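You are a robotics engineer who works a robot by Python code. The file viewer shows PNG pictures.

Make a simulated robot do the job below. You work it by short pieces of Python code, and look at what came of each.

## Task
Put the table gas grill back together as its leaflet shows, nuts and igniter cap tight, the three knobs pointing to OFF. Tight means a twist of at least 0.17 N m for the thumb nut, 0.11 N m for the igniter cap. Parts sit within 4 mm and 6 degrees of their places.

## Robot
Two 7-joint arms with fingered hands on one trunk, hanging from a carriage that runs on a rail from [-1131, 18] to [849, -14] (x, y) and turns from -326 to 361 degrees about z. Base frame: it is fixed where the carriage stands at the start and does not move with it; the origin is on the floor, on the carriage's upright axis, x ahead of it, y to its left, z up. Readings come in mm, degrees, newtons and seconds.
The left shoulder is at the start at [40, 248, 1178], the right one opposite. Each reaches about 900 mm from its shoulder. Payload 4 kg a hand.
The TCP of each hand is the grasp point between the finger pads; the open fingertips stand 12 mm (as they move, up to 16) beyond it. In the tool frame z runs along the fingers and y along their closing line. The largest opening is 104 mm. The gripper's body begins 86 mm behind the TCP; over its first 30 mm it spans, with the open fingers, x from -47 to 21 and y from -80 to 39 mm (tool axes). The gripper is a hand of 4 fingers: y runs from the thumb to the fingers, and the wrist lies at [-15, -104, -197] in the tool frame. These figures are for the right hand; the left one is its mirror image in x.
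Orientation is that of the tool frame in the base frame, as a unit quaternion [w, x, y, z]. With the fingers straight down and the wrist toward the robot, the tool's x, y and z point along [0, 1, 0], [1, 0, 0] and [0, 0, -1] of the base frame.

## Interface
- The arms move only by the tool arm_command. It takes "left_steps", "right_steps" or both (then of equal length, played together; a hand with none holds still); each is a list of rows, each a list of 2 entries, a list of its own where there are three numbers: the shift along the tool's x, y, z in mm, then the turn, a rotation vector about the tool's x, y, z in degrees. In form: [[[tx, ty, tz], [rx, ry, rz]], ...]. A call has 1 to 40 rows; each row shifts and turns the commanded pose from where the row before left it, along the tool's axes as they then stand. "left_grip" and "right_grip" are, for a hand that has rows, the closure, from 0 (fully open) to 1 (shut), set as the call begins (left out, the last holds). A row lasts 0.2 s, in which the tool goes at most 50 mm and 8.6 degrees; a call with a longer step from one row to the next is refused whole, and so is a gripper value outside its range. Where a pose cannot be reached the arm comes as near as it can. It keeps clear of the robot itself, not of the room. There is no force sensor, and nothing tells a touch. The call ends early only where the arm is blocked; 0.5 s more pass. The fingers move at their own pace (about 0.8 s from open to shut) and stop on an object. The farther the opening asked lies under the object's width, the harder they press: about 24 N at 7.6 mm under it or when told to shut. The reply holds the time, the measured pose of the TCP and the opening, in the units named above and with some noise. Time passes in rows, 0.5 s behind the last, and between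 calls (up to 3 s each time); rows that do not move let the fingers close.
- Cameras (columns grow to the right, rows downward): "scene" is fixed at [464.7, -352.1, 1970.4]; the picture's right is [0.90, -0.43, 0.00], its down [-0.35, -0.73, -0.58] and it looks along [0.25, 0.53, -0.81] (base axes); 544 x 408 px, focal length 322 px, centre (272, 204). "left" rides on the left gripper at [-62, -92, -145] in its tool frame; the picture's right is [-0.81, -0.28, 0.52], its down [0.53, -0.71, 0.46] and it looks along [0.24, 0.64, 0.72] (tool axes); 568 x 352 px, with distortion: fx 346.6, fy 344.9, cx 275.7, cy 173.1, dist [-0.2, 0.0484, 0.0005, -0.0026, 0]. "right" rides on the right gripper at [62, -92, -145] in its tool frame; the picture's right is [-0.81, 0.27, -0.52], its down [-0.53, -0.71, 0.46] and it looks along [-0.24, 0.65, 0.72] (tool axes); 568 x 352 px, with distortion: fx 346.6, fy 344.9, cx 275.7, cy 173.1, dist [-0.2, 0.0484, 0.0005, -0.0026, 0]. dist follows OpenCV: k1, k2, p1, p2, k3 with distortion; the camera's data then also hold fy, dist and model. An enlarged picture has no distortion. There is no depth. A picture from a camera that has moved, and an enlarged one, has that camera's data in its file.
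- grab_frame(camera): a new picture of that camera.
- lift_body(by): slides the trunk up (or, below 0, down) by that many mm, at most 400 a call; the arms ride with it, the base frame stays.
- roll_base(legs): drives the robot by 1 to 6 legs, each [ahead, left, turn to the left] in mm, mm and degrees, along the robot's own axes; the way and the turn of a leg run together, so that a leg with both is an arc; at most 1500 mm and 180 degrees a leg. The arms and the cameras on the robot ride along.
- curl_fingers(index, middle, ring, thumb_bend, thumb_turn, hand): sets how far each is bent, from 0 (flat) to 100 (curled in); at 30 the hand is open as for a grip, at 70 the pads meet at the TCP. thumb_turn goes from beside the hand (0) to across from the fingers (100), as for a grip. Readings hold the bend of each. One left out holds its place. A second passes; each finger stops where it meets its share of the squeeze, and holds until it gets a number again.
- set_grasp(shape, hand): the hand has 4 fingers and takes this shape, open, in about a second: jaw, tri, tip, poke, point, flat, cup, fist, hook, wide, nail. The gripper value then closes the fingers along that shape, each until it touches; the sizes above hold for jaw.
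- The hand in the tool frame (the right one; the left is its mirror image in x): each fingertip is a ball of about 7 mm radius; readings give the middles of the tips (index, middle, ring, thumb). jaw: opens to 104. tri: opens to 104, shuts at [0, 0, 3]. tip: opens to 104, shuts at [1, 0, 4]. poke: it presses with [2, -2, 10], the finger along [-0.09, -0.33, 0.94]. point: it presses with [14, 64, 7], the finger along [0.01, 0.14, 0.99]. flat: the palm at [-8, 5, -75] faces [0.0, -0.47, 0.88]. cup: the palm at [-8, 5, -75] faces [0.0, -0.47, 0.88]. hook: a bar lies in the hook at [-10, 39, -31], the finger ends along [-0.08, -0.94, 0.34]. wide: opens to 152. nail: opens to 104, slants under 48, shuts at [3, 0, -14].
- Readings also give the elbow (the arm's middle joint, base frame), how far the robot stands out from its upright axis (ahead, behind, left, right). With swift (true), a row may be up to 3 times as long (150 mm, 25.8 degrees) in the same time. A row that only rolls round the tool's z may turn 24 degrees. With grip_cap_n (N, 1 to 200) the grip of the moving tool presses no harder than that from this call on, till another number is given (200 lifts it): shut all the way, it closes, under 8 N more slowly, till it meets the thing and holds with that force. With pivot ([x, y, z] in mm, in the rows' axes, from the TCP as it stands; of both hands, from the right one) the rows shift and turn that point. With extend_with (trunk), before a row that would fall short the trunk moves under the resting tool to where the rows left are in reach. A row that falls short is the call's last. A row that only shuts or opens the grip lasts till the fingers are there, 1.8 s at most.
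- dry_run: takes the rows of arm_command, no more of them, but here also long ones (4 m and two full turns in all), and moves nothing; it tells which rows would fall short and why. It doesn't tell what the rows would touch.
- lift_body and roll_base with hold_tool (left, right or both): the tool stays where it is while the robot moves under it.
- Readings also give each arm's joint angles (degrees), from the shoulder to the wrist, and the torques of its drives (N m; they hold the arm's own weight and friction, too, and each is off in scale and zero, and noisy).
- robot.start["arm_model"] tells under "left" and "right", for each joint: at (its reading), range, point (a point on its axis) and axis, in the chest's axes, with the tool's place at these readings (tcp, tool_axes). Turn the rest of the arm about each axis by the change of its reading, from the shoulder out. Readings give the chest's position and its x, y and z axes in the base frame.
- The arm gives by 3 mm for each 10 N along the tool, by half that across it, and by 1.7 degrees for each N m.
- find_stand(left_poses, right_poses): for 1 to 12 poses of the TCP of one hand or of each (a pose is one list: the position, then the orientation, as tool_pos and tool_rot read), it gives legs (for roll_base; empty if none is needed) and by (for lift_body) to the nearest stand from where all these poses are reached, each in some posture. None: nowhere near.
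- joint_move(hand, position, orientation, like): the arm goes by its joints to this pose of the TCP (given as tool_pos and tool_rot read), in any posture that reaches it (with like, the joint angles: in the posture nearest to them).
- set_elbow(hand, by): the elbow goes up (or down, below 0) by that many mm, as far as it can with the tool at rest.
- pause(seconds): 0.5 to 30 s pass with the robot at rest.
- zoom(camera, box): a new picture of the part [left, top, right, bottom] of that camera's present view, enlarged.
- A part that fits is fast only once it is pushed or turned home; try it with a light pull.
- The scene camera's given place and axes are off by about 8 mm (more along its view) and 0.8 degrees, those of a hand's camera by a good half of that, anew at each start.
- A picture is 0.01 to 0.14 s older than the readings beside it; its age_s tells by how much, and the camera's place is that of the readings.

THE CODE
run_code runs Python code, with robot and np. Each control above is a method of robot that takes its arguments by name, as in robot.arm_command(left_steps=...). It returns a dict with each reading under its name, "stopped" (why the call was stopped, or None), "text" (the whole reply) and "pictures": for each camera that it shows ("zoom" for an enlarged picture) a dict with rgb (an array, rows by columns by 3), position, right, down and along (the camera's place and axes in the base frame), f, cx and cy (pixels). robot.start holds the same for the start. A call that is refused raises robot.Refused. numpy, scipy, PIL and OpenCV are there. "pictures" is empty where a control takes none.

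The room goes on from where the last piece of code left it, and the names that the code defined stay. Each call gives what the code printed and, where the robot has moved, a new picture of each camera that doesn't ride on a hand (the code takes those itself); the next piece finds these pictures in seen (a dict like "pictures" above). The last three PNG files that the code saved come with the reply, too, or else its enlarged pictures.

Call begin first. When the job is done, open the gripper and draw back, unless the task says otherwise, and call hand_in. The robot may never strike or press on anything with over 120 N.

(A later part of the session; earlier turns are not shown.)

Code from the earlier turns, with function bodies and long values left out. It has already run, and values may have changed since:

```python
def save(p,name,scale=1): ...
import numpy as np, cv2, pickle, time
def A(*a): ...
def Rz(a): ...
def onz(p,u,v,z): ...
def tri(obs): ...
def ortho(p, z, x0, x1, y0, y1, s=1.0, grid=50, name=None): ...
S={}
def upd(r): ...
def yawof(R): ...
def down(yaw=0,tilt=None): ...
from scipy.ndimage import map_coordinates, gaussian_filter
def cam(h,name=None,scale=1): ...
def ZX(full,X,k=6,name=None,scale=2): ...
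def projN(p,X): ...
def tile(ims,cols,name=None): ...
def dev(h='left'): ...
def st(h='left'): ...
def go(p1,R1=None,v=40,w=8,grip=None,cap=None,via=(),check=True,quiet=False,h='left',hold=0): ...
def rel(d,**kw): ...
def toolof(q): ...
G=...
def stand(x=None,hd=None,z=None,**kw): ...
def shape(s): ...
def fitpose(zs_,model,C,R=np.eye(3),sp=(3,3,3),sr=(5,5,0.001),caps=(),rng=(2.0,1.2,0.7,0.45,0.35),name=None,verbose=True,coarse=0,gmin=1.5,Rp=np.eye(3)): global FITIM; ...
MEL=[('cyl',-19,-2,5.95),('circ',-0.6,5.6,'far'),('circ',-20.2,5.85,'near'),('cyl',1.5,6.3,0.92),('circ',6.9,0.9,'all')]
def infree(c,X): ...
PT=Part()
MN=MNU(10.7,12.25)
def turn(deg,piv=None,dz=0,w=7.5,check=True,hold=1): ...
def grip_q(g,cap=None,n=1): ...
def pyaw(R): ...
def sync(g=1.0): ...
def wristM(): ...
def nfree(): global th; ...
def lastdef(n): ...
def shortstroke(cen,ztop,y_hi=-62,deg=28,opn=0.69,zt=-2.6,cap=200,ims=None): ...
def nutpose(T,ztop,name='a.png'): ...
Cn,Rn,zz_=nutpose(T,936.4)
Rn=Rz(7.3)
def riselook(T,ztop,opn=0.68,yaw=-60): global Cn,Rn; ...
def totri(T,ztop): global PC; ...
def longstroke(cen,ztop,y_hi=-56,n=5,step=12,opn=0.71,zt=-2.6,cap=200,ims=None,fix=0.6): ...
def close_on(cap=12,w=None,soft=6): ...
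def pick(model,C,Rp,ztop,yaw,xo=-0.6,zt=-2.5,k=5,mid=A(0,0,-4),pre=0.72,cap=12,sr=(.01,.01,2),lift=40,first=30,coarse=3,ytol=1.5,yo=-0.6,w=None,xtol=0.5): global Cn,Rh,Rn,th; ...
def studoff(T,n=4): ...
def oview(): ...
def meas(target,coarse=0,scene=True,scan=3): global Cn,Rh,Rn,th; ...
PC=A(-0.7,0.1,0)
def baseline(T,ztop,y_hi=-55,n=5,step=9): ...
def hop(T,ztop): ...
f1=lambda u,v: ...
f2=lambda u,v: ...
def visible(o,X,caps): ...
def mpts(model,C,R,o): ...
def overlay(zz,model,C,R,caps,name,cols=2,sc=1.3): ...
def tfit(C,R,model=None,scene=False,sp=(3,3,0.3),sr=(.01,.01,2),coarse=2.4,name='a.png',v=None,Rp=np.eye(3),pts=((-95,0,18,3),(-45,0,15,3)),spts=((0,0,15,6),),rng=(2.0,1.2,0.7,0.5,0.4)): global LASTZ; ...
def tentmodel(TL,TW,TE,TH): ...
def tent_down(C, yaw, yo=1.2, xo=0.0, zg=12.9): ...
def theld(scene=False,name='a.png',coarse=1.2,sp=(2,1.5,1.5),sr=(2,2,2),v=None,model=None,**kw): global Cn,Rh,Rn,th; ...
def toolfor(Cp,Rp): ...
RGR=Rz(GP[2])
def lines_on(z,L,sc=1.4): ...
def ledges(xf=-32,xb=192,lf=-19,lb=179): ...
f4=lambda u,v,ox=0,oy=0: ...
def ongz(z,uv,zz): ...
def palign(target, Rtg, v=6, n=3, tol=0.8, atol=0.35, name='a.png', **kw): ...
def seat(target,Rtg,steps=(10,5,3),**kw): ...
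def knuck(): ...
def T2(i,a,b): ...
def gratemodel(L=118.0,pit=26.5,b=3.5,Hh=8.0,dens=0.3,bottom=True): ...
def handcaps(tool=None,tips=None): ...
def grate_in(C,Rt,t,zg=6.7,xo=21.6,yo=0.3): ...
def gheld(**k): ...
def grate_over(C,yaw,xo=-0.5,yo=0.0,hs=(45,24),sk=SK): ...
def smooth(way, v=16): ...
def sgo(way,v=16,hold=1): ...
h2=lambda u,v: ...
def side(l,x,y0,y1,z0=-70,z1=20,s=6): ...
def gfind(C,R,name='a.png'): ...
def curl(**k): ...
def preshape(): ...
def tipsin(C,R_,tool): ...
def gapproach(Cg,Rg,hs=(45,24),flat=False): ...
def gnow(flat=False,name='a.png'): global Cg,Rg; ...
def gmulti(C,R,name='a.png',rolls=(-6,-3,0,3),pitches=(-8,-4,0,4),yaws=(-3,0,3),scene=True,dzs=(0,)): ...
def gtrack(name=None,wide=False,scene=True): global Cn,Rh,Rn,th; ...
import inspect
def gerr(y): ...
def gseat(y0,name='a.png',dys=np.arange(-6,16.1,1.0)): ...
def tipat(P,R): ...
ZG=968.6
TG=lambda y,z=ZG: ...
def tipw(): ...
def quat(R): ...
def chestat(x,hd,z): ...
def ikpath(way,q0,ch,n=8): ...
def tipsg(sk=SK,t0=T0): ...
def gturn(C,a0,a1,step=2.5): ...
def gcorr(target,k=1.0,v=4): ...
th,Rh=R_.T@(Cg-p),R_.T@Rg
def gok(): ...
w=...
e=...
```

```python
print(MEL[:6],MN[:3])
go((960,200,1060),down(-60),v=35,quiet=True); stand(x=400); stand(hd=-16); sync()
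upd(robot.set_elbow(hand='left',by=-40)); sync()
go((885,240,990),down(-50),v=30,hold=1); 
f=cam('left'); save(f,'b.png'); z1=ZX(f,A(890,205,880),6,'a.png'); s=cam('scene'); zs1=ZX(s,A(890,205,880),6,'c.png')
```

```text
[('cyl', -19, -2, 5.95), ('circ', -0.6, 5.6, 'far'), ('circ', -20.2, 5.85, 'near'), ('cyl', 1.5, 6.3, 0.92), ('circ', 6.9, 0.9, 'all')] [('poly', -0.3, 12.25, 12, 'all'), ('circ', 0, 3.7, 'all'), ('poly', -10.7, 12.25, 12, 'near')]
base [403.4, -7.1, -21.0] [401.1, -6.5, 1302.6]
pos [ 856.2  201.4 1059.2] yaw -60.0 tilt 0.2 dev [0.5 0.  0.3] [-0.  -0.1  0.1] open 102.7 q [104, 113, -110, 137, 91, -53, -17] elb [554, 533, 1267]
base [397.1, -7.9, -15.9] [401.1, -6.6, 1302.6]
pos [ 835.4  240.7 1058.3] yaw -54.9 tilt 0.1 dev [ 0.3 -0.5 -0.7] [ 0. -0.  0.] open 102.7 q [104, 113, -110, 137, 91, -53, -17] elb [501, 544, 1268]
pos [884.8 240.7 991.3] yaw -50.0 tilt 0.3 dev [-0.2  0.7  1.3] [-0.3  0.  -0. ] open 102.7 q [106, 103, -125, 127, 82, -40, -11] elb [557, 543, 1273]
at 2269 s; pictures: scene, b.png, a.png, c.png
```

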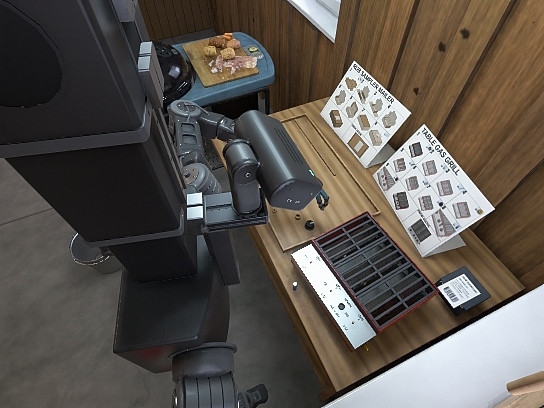

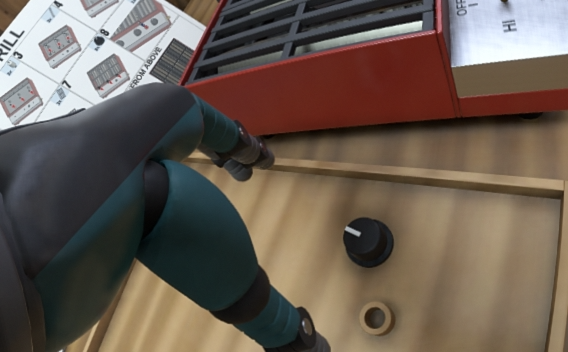

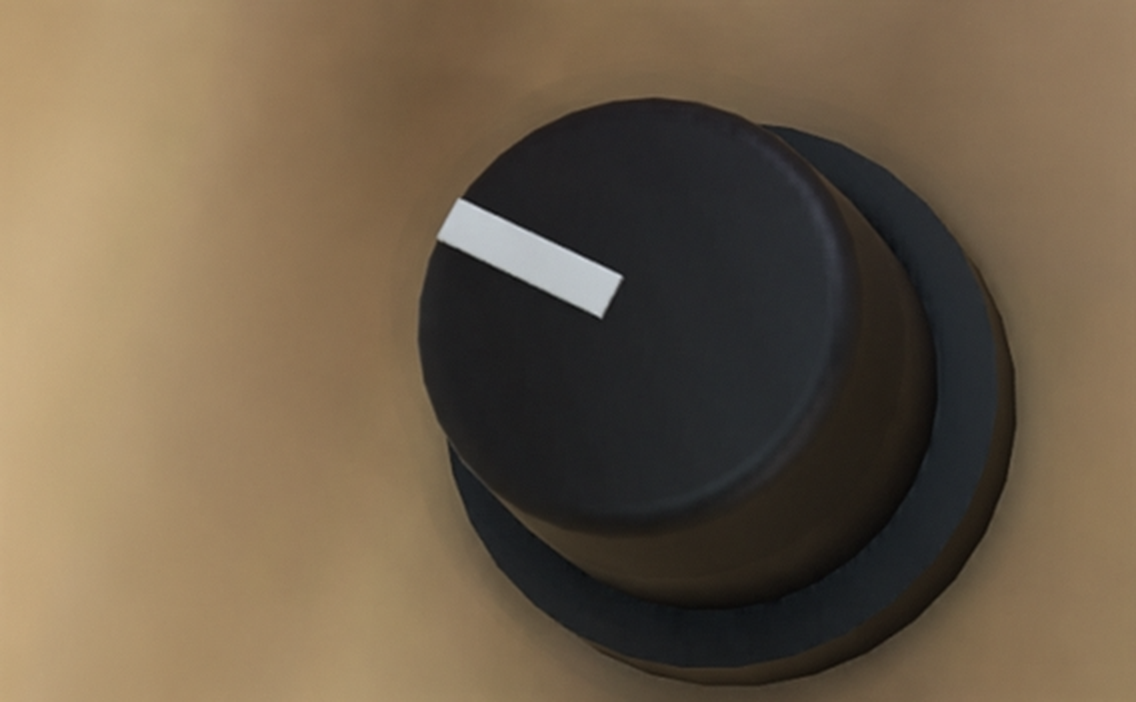

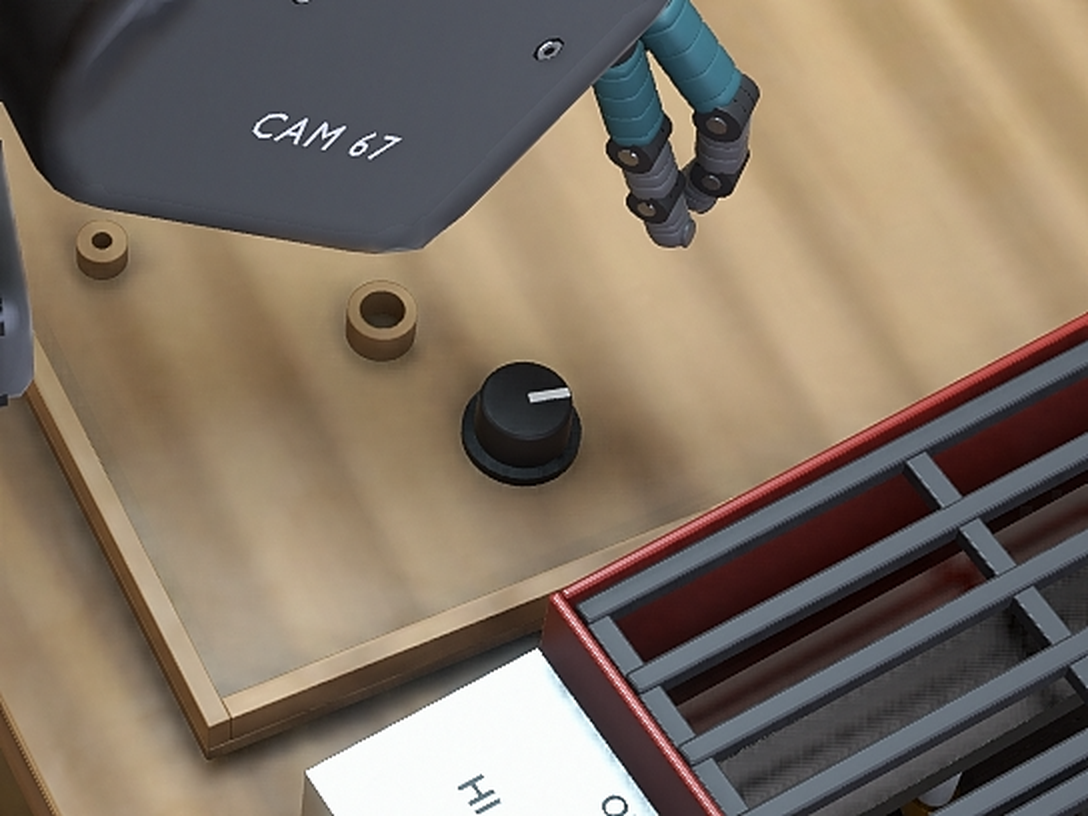

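```python
h=lambda u,v:((u+.5)/2-.5,(v+.5)/2-.5)
print(tri([(z1,*h(613,297)),(zs1,*h(529,398.5))]),tri([(z1,*h(449,218)),(zs1,*h(569,392.5))]))
def circ3(z,pts,zz):
    P=np.array([onz(z,*h(u,v),zz) for u,v in pts])[:,:2]
    M=np.c_[2*P,np.ones(len(P))]; s=np.linalg.lstsq(M,(P**2).sum(1),rcond=None)[0]; r=np.sqrt(s[2]+s[0]**2+s[1]**2)
    return s[:2].round(2),round(r,2),np.abs(np.linalg.norm(P-s[:2],axis=1)-r).max().round(2)
top=[(650,97),(560,118),(490,168),(440,240),(418,335),(440,425),(500,497),(620,533),(720,505),(800,440),(850,340),(858,270),(830,190),(760,123)]
sk_top=[(770,124),(860,152),(940,220),(990,310),(998,400),(975,500),(910,590),(820,648),(720,667),(620,654),(540,612),(480,540),(450,460)]
sk_bot=[(1015,390),(1000,500),(940,595),(850,660),(740,686),(650,675)]
base=[(935,340),(930,440),(880,530),(800,590),(720,608),(640,600),(580,575)]
for zz in (886,888,890,892): print('top',zz,circ3(z1,top,zz))
for zz in (868,870,872): print('skirt top',zz,circ3(z1,sk_top,zz),'base',circ3(z1,base,zz))
for zz in (866.6,868): print('skirt bottom',zz,circ3(z1,sk_bot,zz))
print([onz(z1,*h(u,v),889).round(1) for u,v in [(461,198),(437,238),(623,276),(603,318)]])
```

```text
(array([881.92, 204.07, 890.94]), [0.09, 0.09]) (array([895.04, 200.45, 890.92]), [0.07, 0.07])
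top 886 (array([882.46, 203.33]), np.float64(15.54), np.float64(0.39))
top 888 (array([881.62, 203.86]), np.float64(15.41), np.float64(0.39))
top 890 (array([880.78, 204.4 ]), np.float64(15.29), np.float64(0.39))
top 892 (array([879.94, 204.93]), np.float64(15.16), np.float64(0.38))
skirt top 868 (array([882.7 , 203.25]), np.float64(20.4), np.float64(0.17)) base (array([883.21, 202.91]), np.float64(16.67), np.float64(0.1))
skirt top 870 (array([881.92, 203.75]), np.float64(20.25), np.float64(0.16)) base (array([882.43, 203.41]), np.float64(16.54), np.float64(0.1))
skirt top 872 (array([881.14, 204.25]), np.float64(20.09), np.float64(0.16)) base (array([881.64, 203.91]), np.float64(16.42), np.float64(0.1))
skirt bottom 866.6 (array([881.5 , 204.09]), np.float64(20.15), np.float64(0.07))
skirt bottom 868 (array([880.96, 204.44]), np.float64(20.04), np.float64(0.07))
[array([895.4, 198.3, 889. ]), array([896.4, 201.5, 889. ]), array([882.3, 202. , 889. ]), array([883. , 205.1, 889. ])]
at 2269 s; pictures: none, as the robot has not moved
```

```python
MKr=[('circ',-0.9,15.05,'far'),('circ',-24.1,20.1,'near'),('circ',-19.4,16.45,'near'),('circ',-19.4,20.1,'near')]
MKp=[('seg',(1.5,1.6,0.1),(14.2,1.6,0.1),1.5),('seg',(1.5,-1.6,0.1),(14.2,-1.6,0.1),1.5),('seg',(0.9,-1.2,0.1),(0.9,1.2,0.1),1.5)]
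MK=MKr+MKp; KM=A(0,0,-10)
def ptr(z,C,R=np.eye(3)):
    an=np.arange(0,360,1.0); r=np.linspace(4,12,9); g=z['rgb'].astype(float).min(2)
    X=C+(np.stack([np.outer(np.cos(np.radians(an)),r),np.outer(np.sin(np.radians(an)),r),np.zeros((360,9))],-1))@R.T
    uv=projN(z,X); v=map_coordinates(g,[uv[...,1],uv[...,0]],order=1).mean(1); v=np.maximum(v-(v.max()+np.median(v))/2,0)
    return np.degrees(np.angle((v*np.exp(1j*np.radians(an))).sum()))
def knobfind(C,k=6,coarse=8,name='a.png'):
    f=cam('left'); z=ZX(f,C+KM,k); caps=handcaps(toolof(f))
    C1,_=fitpose([z],MKr,C,sp=(5,5,0.05),sr=(.01,.01,.01),caps=caps,coarse=coarse,verbose=False)
    a=ptr(z,C1); C1,R1=fitpose([z],MK,C1,Rz(a),sp=(2,2,0.05),sr=(.01,.01,5),caps=caps,verbose=False,name=name); print('knob',C1,'pointer',round(pyaw(R1),1)); return C1,R1
KA=knobfind(A(881,204,890.8)); ia=FITIM[0]
go((850,420,990),down(-30),v=35,hold=1,quiet=True); f=cam('left'); save(f,'b.png'); 
ortho(f,890,740,960,280,600,s=3,name='c.png'); st()
```

```text
knob [881.47 204.01 890.79] pointer -14.4
pos [852.  420.8 989.4] yaw -29.9 tilt 0.5 dev [ 2.   0.8 -0.6] [-0.4 -0.2  0.1] open 102.7 q [102, 127, -115, 121, 91, -45, -25] elb [422, 533, 1255]
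at 2271 s; pictures: scene, a.png, b.png, c.png
```

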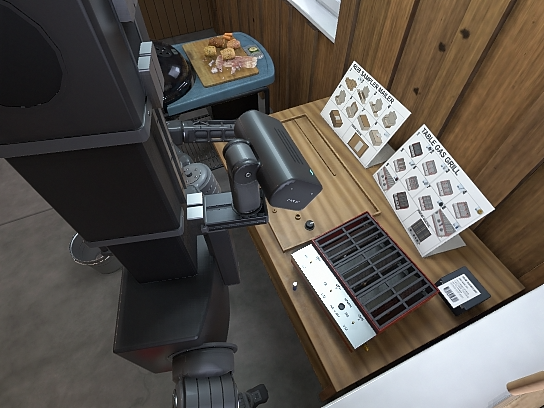

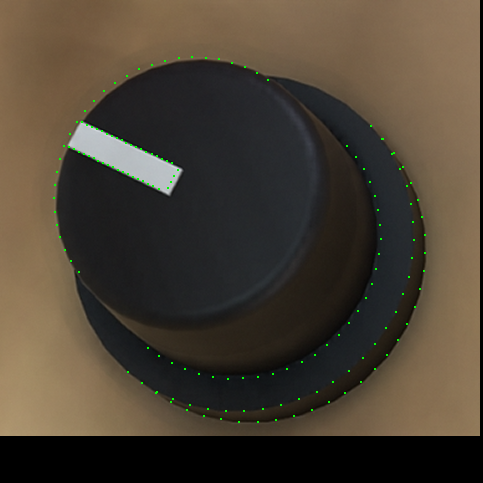

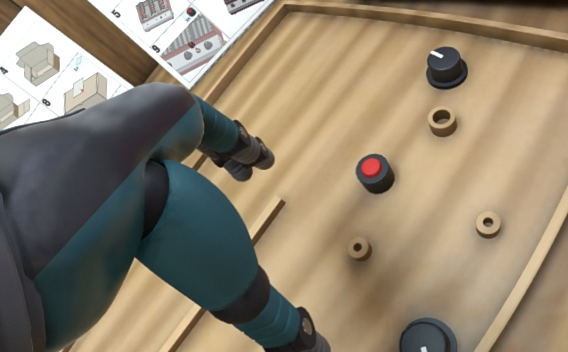

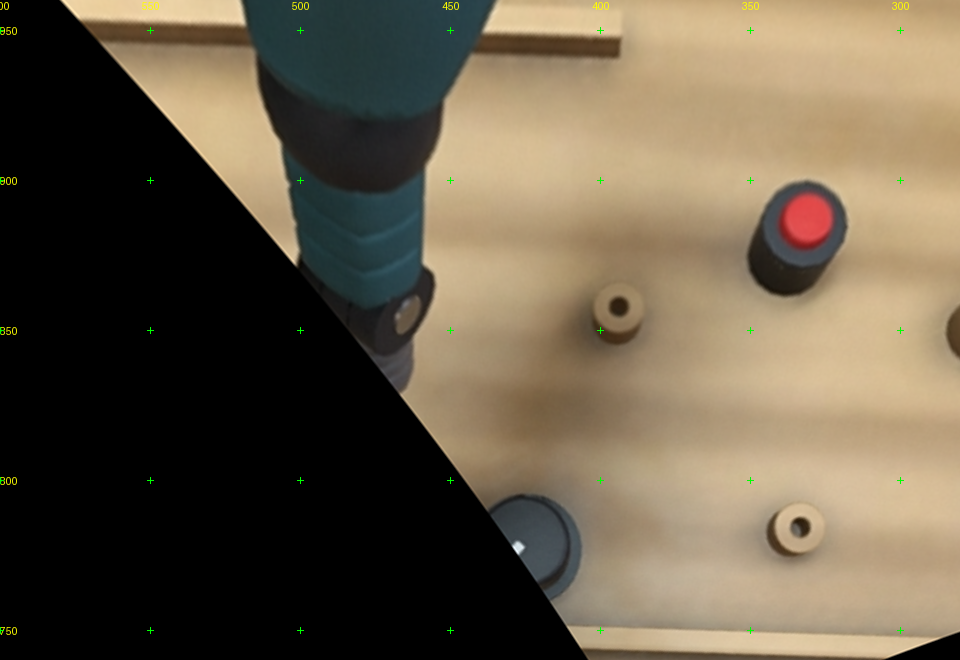

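```python
go((830,500,1000),down(-20),v=35,hold=1,quiet=True); st()
KB=knobfind(A(779,426,890.8)); ib=FITIM[0]
go((860,570,1000),down(-10),v=35,hold=1,quiet=True); st()
f=cam('left'); save(f,'b.png'); ortho(f,890,740,960,400,620,s=3,name='c.png')
KC=knobfind(A(850,535,890.8),k=4,coarse=12); ic=FITIM[0]
tile([ib,ic],2,'a.png')
```

```text
pos [832.3 500.9 999.6] yaw -19.8 tilt 0.3 dev [ 2.3  0.9 -0.4] [-0.3  0.1  0.2] open 102.7 q [102, 133, -111, 115, 94, -48, -27] elb [390, 521, 1252]
knob [779.3  426.41 890.79] pointer 139.1
pos [859.2 567.9 998.3] yaw -10.0 tilt 0.3 dev [-0.8 -2.1 -1.7] [-0.2  0.3  0. ] open 102.7 q [104, 128, -111, 103, 93, -47, -23] elb [420, 526, 1253]
knob [850.24 538.63 890.79] pointer -167.0
at 2273 s; pictures: scene, b.png, c.png, a.png
```

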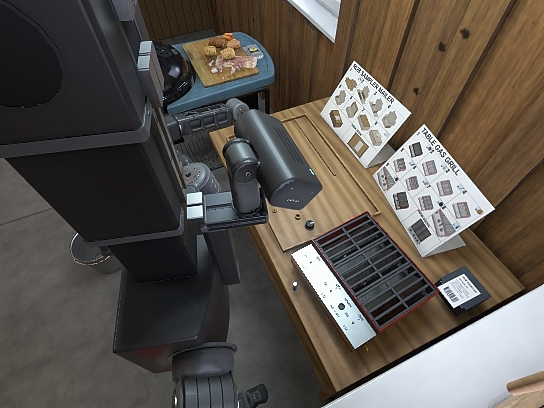

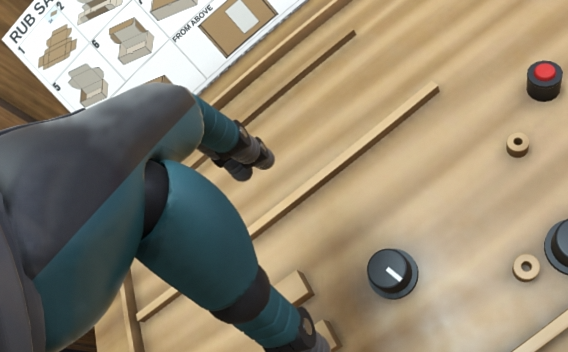

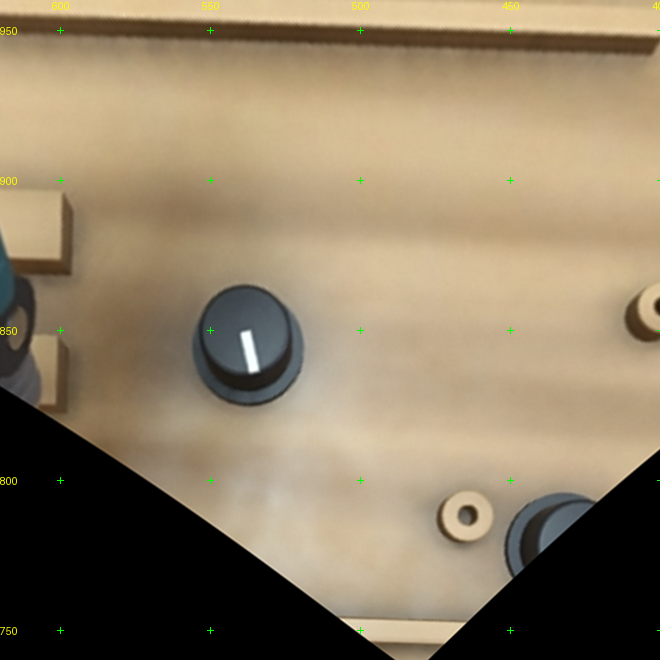

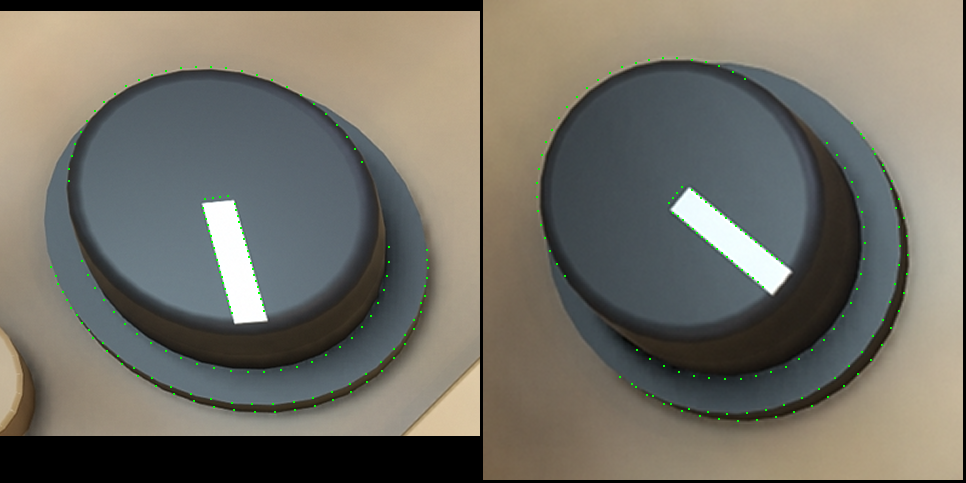

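```python
go((880,330,1010),down(-60),v=35,quiet=True); go((881.5,204,960),down(-92),v=30,quiet=True); st()
shape('tri'); grip_q(0.58,n=5); print(S['left_opening'],S['left_fingertips'])
pick(MK,KA[0],KA[1],890.8,-92,xo=0,yo=-0.8,zt=-4.5,k=4,mid=KM,pre=None,cap=12,w=33,lift=30,first=40,xtol=0.8); st(); print(S['left_fingertips'])
```

```text
pos [882.1 204.3 959.8] yaw -91.9 tilt 0.2 dev [ 0.6  0.3 -0.2] [ 0.2 -0.   0.1] open 102.7 q [101, 85, -125, 112, 118, -47, -68] elb [651, 516, 1293]
43.3 [[-7.6, 29.1, 3.5], [8.0, 29.0, 3.9], [24.8, -6.8, -56.1], [0.7, -29.9, 2.9]]
pos [881.4 204.9 931.7] yaw -91.8 tilt 0.1 dev [-0.1  0.9  0.9] [ 0.1 -0.   0.2] open 43.3 q [97, 83, -126, 110, 120, -43, -71] elb [660, 510, 1288]
fit [881.34 203.85 890.59] axis tilt xy [-0.  0.] yaw -13.70 dx [-0.13 -0.16 -0.21 -0.    0.    0.74] sd [0.1  0.13 0.28 0.01 0.01 0.64] inl 104/151
 in tool [ 0.1   1.07 40.74] error (base) [ 0.05 -1.87 -0.74]
fit [882.19 203.84 890.79] axis tilt xy [0. 0.] yaw -13.66 dx [ 0.85 -0.01 -0.01 -0.    0.    0.04] sd [0.11 0.18 0.28 0.01 0.01 1.22] inl 79/104
 in tool [-0.15 -1.57 -5.5 ] error (base) [-0.12  0.77  1.  ]
fit [882.16 203.8  890.78] axis tilt xy [0. 0.] yaw -13.40 dx [-0.03 -0.04 -0.02 -0.    0.    0.26] sd [0.11 0.18 0.28 0.01 0.01 1.27] inl 79/102
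 in tool [-0.11 -1.56 -5.4 ] error (base) [-0.08  0.76  0.91]
fit [881.31 204.42 890.77] axis tilt xy [0. 0.] yaw -13.76 dx [-0.85  0.62 -0.03 -0.    0.   -0.36] sd [0.11 0.18 0.29 0.01 0.01 1.24] inl 80/104
 in tool [ 0.05 -1.36 -3.87] error (base) [ 0.08  0.55 -0.63]
closing [25.9, 24.1, 24.6, 24.6, 22.5, 22.3] tips [-8.9, 16.2, 3.6] [-0.5, -21.6, 2.8]
 in hand: origin [ 0.14 -1.19 -3.84] axis lean (tool x,y) deg [-0.55  0.48] open 22.3
 in hand: origin [ 0.1  -1.12 -3.58] axis lean (tool x,y) deg [-0.42  0.36] open 22.3
pos [881.1 202.8 916.2] yaw -92.2 tilt 0.2 dev [-0.1 -1.4 -1.4] [ 0.2 -0.  -0.2] open 22.3 q [93, 82, -124, 109, 120, -41, -73] elb [668, 504, 1288]
[[-8.9, 16.2, 3.6], [8.8, 17.4, 4.4], [25.1, -3.6, -66.0], [-0.5, -21.6, 2.8]]
at 2291 s; pictures: scene, b.png
```

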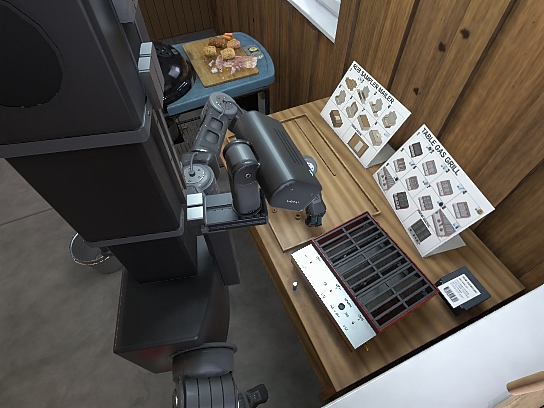

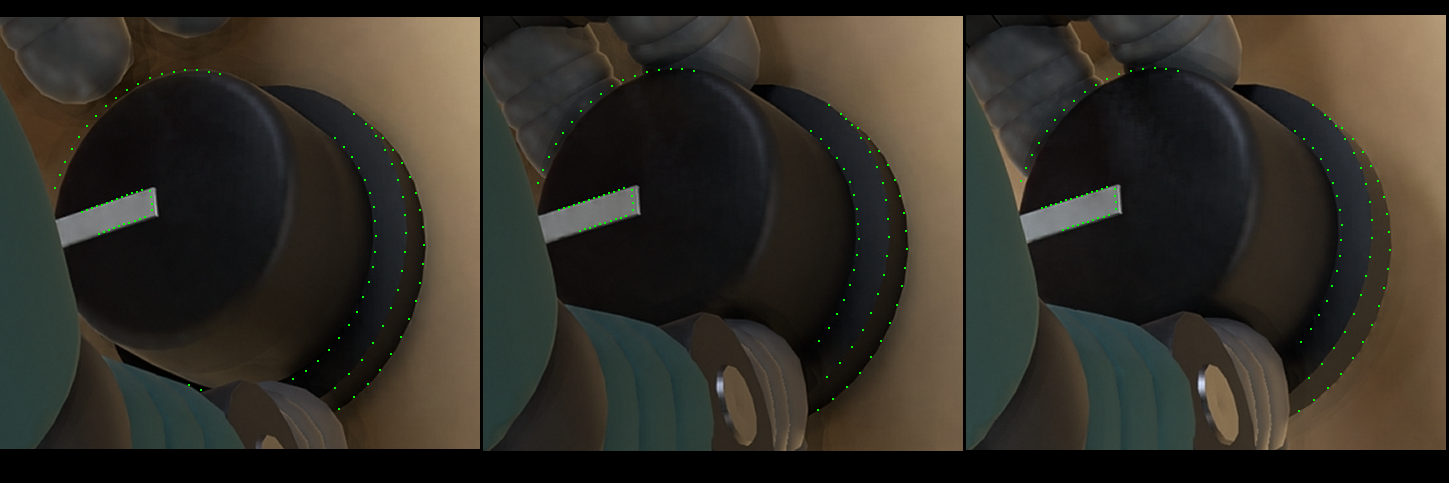

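```python
def ktool(bot,yaw=4.47):   # tool pose that puts the knob's bottom centre at bot, pointer at yaw
    return toolfor(A(bot)+A(0,0,24.2),Rz(yaw))
print(G['k3'],G['k2'],G['k1'])
k3=A(*G['k3'][:2],961.8) if not isinstance(G['k3'][0],(list,tuple,np.ndarray)) else None
print(k3)
p,R=ktool(k3+A(0,0,30)); print(p,yawof(R))
go(p,R,via=[(A(884,200,1035),down(-90)),(A(890,20,1040),down(-85)),(A(840,-160,1040),R),(p+A(0,0,18),R)],v=30,hold=2); 
f=cam('left'); save(f,'b.png'); ZX(f,k3+A(0,0,8),4,'a.png'); ZX(cam('scene'),k3+A(0,0,15),6,'c.png')
```

```text
[ 799.99 -200.11  961.81] [790.95 -84.48 961.81] [781.91  31.15 961.81]
[ 799.99 -200.11  961.8 ]
[ 800.27 -201.18 1012.41] -71.45929580620987
pos [ 798.9 -201.5 1010.1] yaw -71.6 tilt 0.7 dev [-1.4 -0.3 -2.3] [-0.3 -0.4 -0.1] open 22.1 q [96, 22, -111, 112, 59, -42, 50] elb [832, 225, 1326]
at 2296 s; pictures: scene, b.png, a.png, c.png
```

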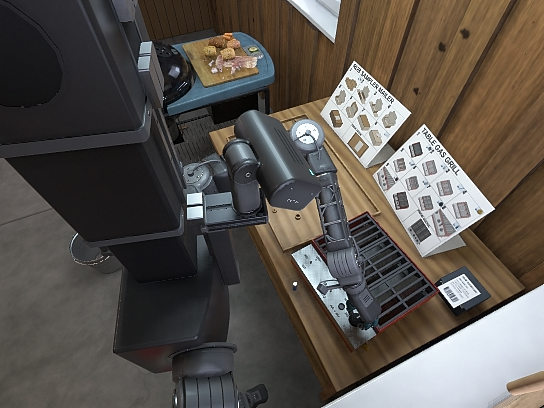

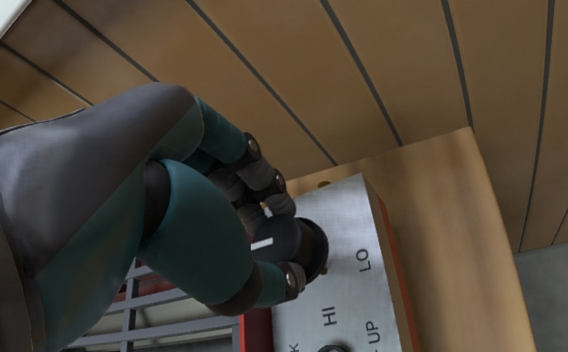

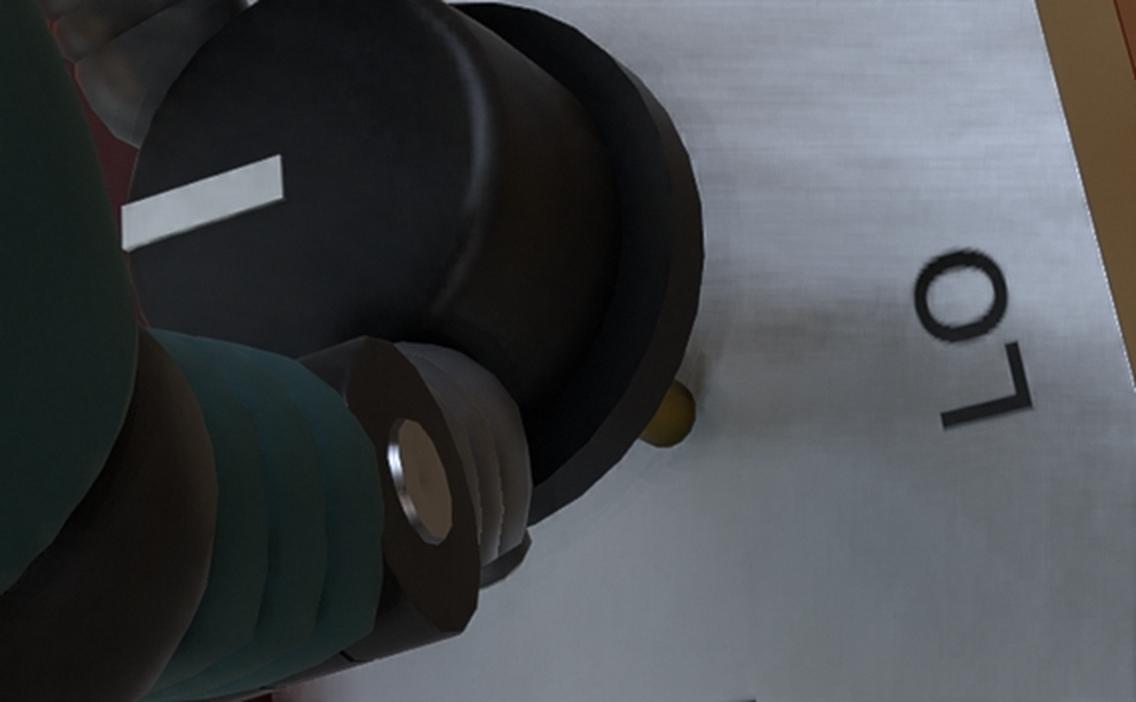

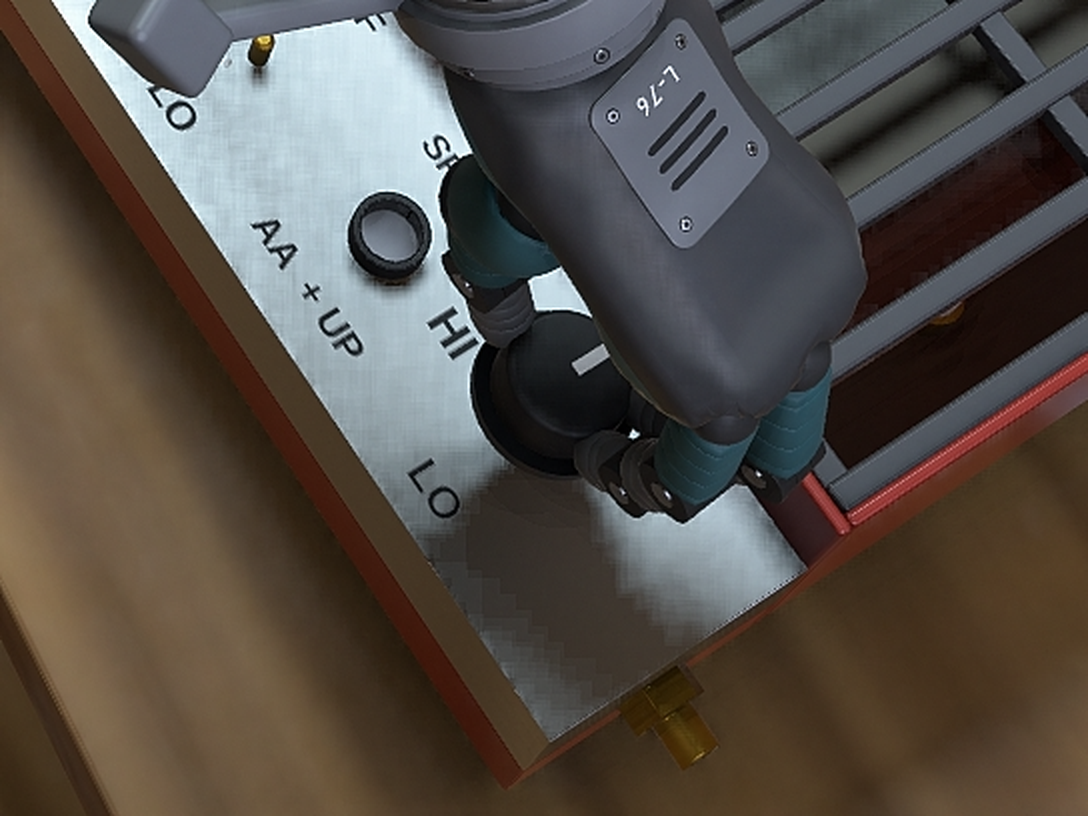

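```python
p,R=ktool(k3+A(40,-25,45)); go(p,R,v=15,hold=2,quiet=True)
s=cam('scene'); SREF={k:ZX(s,A(*G[k][:2],952)+A(-12,0,0),6) for k in ('k3','ign','k2','k1')}
MS=[('cyl',-11.5,-1.5,3.0),('circ',-0.5,2.75,'far'),('circ',-12.8,3.0,'near')]
f=cam('left'); zh=ZX(f,k3-A(0,0,6),6)
ims=[]
for k in ('k3','k2','k1'):
    C1,_=fitpose([SREF[k]],MS,A(G[k]),sp=(2,2,0.05),sr=(.01,.01,.01),verbose=False); print(k,'scene',C1-G[k]); ims.append(FITIM[0])
C1,_=fitpose([zh],MS,k3,sp=(2,2,0.05),sr=(.01,.01,.01),verbose=False,coarse=2); print('hand',C1-k3); ims.append(FITIM[0])
tile(ims,4,'a.png'); save(zh,'b.png'); save(SREF['k3'],'c.png')
```

```text
k3 scene [0.28 0.4  0.  ]
k2 scene [0.16 0.51 0.  ]
k1 scene [0.04 0.52 0.  ]
hand [-0.49 -0.66 -0.  ]
at 2297 s; pictures: scene, a.png, b.png, c.png
```

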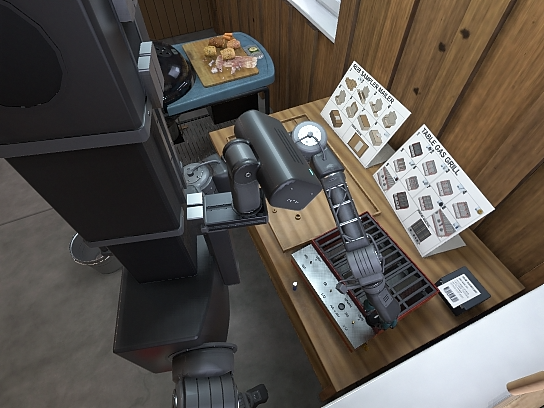

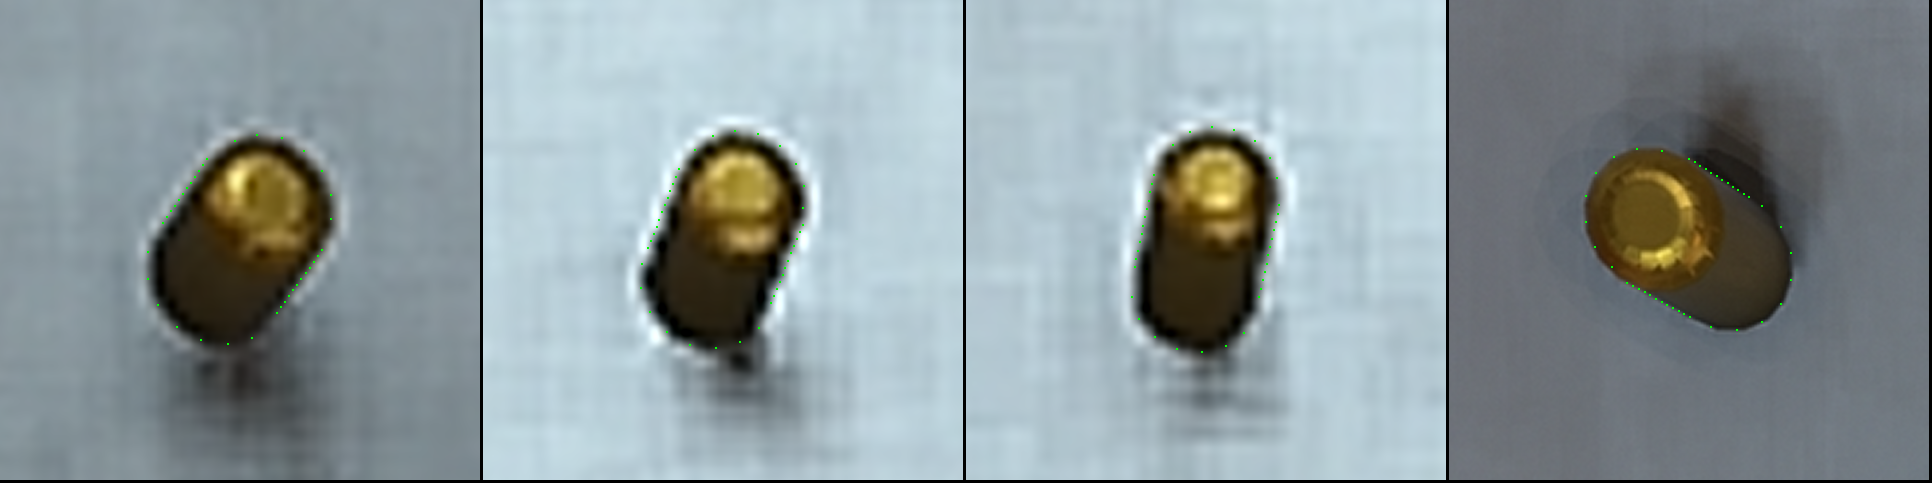

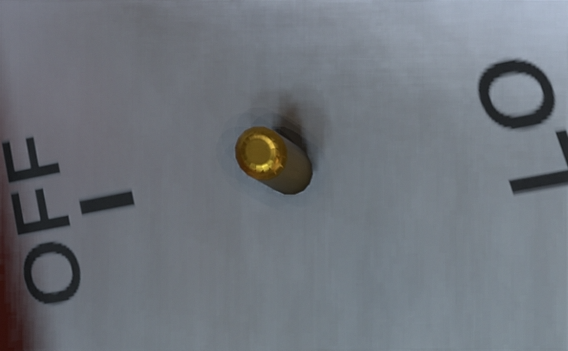

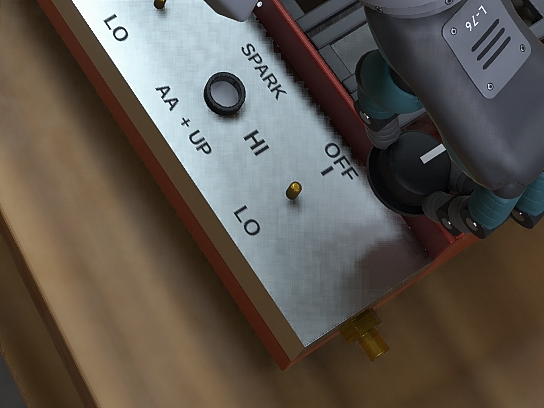

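```python
def ppatch(z,C,half=13,s=6):
    g=np.arange(-half*s,half*s+1)/s; X=A(C)+np.stack(list(np.meshgrid(g,g,indexing='ij'))+[np.zeros((len(g),len(g)))],-1)
    uv=projN(z,X); H,W=z['rgb'].shape[:2]
    ok=(uv[...,0].min()>0)&(uv[...,0].max()<W-1)&(uv[...,1].min()>0)&(uv[...,1].max()<H-1)
    im=map_coordinates(z['rgb'].astype(float).mean(2),[uv[...,1],uv[...,0]],order=1,mode='nearest')
    bg=gaussian_filter(cv2.dilate(im,np.ones((4*s+1,4*s+1))),s); d=np.clip((0.8-im/bg)/0.35,0,1)
    return gaussian_filter(d,s*0.5).astype(np.float32),ok
def pshift(z,ref,C,s=6):
    a,_=ppatch(ref,C,9); b,ok=ppatch(z,C,13)
    r=cv2.matchTemplate(b,a,cv2.TM_CCOEFF_NORMED); i,j=np.unravel_index(r.argmax(),r.shape)
    if min(i,j)==0 or max(i,j)==r.shape[0]-1: return None,0
    di=0.5*(r[i-1,j]-r[i+1,j])/(r[i-1,j]-2*r[i,j]+r[i+1,j]); dj=0.5*(r[i,j-1]-r[i,j+1])/(r[i,j-1]-2*r[i,j]+r[i,j+1])
    return A((i+di)/s-4,(j+dj)/s-4,0),float(r.max())
MARK={'LO':A(-38.5,0,0),'HI':A(0,33,0),'OFF':A(36,0,0)}
def markpos(k,m): return A(*G[k][:2],949)+RGR@MARK[m]
tile([ (np.dstack([ppatch(SREF['k3'],markpos('k3',m))[0]]*3)*255).astype(np.uint8) for m in MARK],3,'a.png')
for m in MARK:
    print(m,pshift(ZX(f,markpos('k3',m),6),SREF['k3'],markpos('k3',m)))
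```

```text
LO (array([-0.69, -1.03,  0.  ]), 0.9820365905761719)
HI (array([-0.78, -0.92,  0.  ]), 0.5963165760040283)
OFF (array([-0.87, -1.01,  0.  ]), 0.9142358899116516)
at 2297 s; pictures: a.png
```

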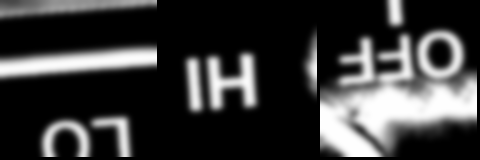

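```python
MARK={'LO':A(-30.5,0,0),'HI':A(0.5,32,0),'OFF':A(32,0,0)}
KT={k:A(G[k])+A(0.17,0.48,0) for k in ('k1','k2','k3')}
KOFF=A(-0.75,-1.0,0)
def pview(k,marks=('LO','HI')):
    global KOFF
    f=cam('left'); caps=handcaps(toolof(f)); sh=[]
    for m in marks:
        X=markpos(k,m)
        if not infree(f,X): continue
        d,q=pshift(ZX(f,X,6),SREF[k],X)
        if d is not None and q>0.85: sh.append(d)
    if sh: KOFF=np.mean(sh,0)
    return f,caps,sh
def shifted(z):
    z=dict(z); z['position']=A(z['position'])-KOFF; return z
def kmeas(k,name='a.png',scene=True,sp=(2,2,1.0),sr=(3,3,3),coarse=0):
    global Cn,Rn,th,Rh
    f,caps,sh=pview(k); p,R=toolof(f); p=p-KOFF; caps=handcaps((p,R)); C=p+R@th; Rk=R@Rh
    zz=[shifted(ZX(f,C+KM+KOFF,4))]+([ZX(cam('scene'),C+KM,6)] if scene else [])
    Cn,Rn=fitpose(zz,MK,C,Rk,sp=sp,sr=sr,caps=caps,verbose=False,name=name,coarse=coarse); th,Rh=R.T@(Cn-p),R.T@Rn
    e=Cn+Rn@A(0,0,-24.2)-KT[k]
    print('reg',len(sh),KOFF[:2].round(2),'bottom-stem',e,'lean',np.degrees(Rn[:2,2]).round(1),'ptr %.1f'%(pyaw(Rn)-4.47),'in hand',th,'dev',dev()[0].round(1),'open',S['left_opening'])
    return e
p,R=ktool(KT['k3']+A(0,0,12)); go(p,R,via=[(p+A(0,0,30),R)],v=12,hold=2,quiet=True)
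e=kmeas('k3',coarse=1.5)
```

```text
reg 2 [ 0.25 -1.1 ] bottom-stem [-2.02  0.55 10.77] lean [-1.2  0.9] ptr 2.2 in hand [-0.76 -1.55 -1.82] dev [-1.  -0.6  0.8] open 21.3
at 2299 s; pictures: scene, a.png
```

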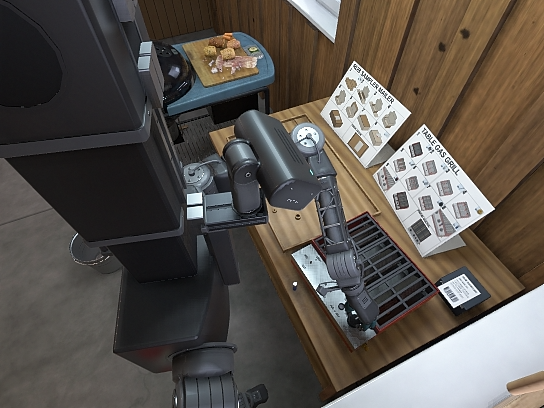

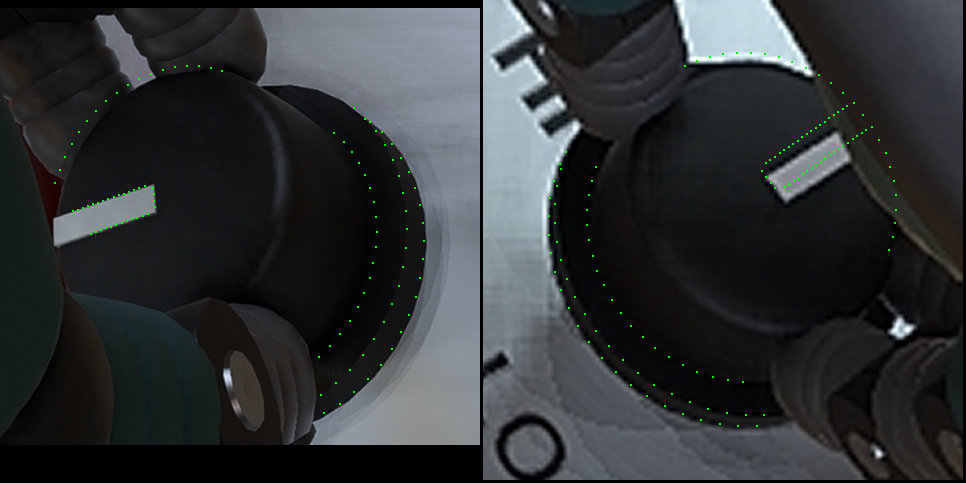

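```python
th0,Rh0=th.copy(),Rh.copy()
for dz in (0,1.5,3):
    th=th0+A(0,0,dz); Rh=Rh0.copy(); e=kmeas('k3',sp=(3,3,3),sr=(5,5,5),coarse=2.0,name='a.png' if dz==0 else 'b.png' if dz==1.5 else 'c.png')
print(S['left_fingertips'])
```

```text
reg 2 [ 0.25 -1.1 ] bottom-stem [-1.63  0.45  8.75] lean [ 0.8 -0.9] ptr 0.6 in hand [ 0.13 -0.37  0.19] dev [-1.  -0.6  0.8] open 21.3
reg 2 [ 0.25 -1.1 ] bottom-stem [-1.66  0.5   8.73] lean [ 1.1 -0.9] ptr 0.3 in hand [ 0.22 -0.36  0.22] dev [-1.  -0.6  0.8] open 21.3
reg 2 [ 0.25 -1.1 ] bottom-stem [-1.65  0.51  8.76] lean [ 0.8 -1. ] ptr 0.5 in hand [ 0.14 -0.37  0.18] dev [-1.  -0.6  0.8] open 21.3
[[-9.5, 16.6, 4.2], [9.5, 16.5, 3.6], [25.1, -3.6, -66.0], [-0.5, -21.6, 2.8]]
at 2299 s; pictures: a.png, b.png, c.png
```

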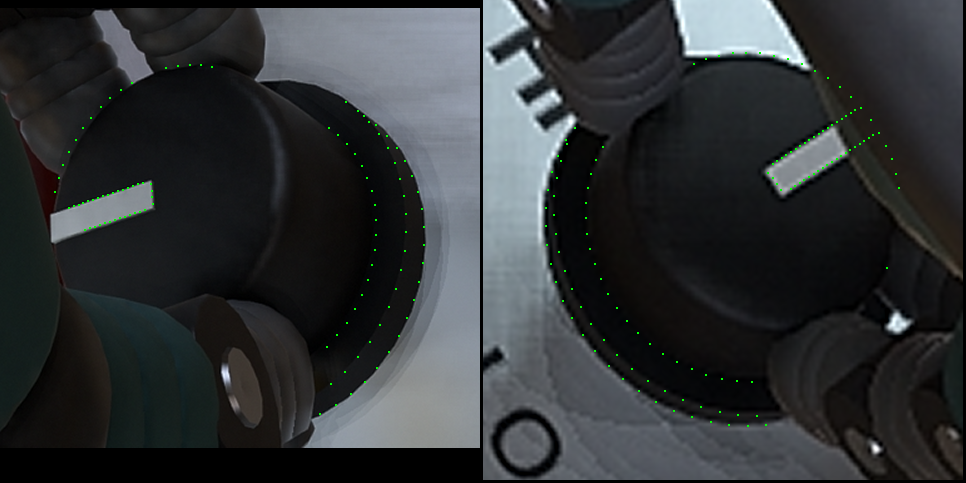

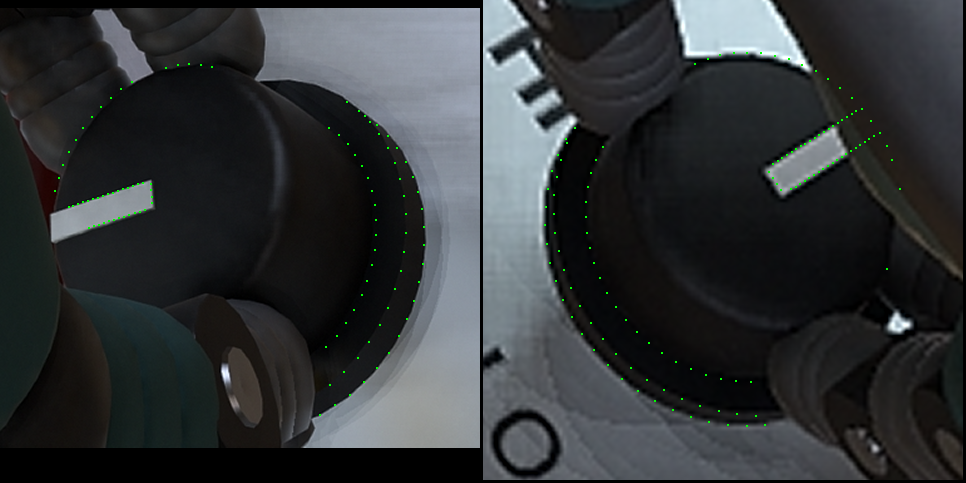

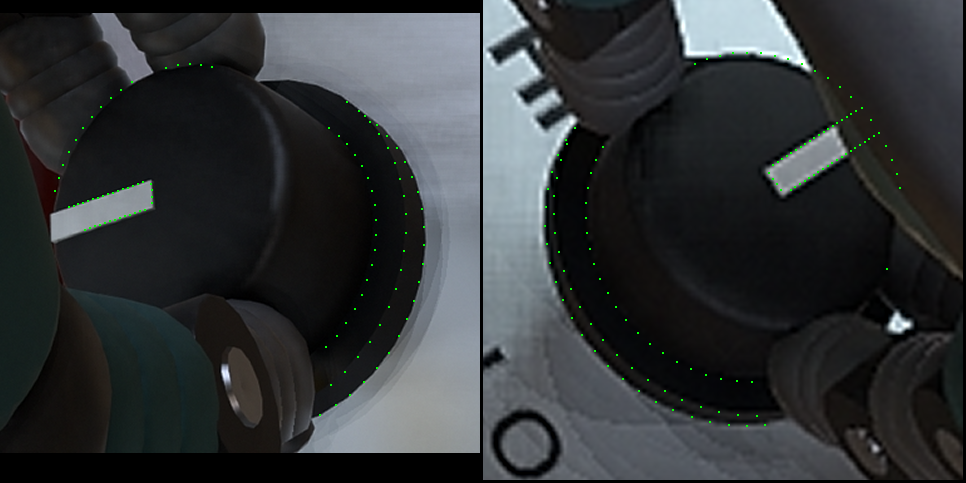

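```python
rel(-e+A(0,0,1.5),v=6,check=False,quiet=True,grip=1.0,cap=6)
e=kmeas('k3',sp=(3,3,3),sr=(5,5,5),coarse=1.5); print(S['time'])
```

```text
reg 2 [-0.18 -0.7 ] bottom-stem [-0.06  0.01  1.2 ] lean [0.6 0.4] ptr 1.7 in hand [ 0.05 -1.4  -0.52] dev [-1.3 -0.6  0. ] open 22.2
2299.7
at 2300 s; pictures: scene, a.png
```

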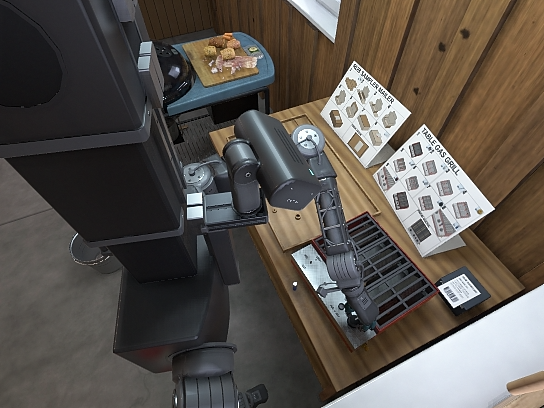

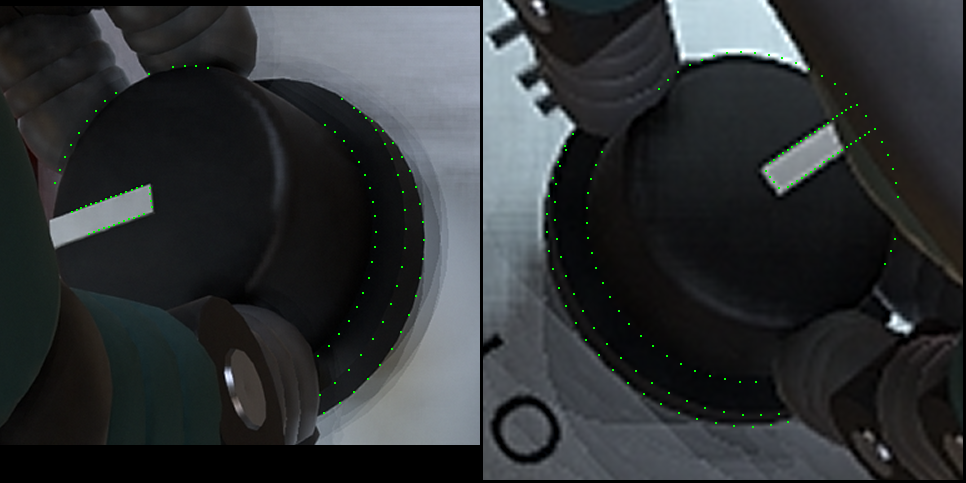

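```python
turn(-1.3,dz=-5,w=0.5,check=False,hold=0)
e=kmeas('k3',sp=(3,3,3),sr=(5,5,5),coarse=1.5); print(S['time'])
```

```text
reg 2 [-0.86 -0.36] bottom-stem [ 1.33 -0.07 -4.71] lean [-0.7 -0.3] ptr 0.2 in hand [-0.24 -1.65 -0.91] dev [-1.6 -1.1 -1.8] open 22.0
2300.7
at 2301 s; pictures: scene, a.png
```

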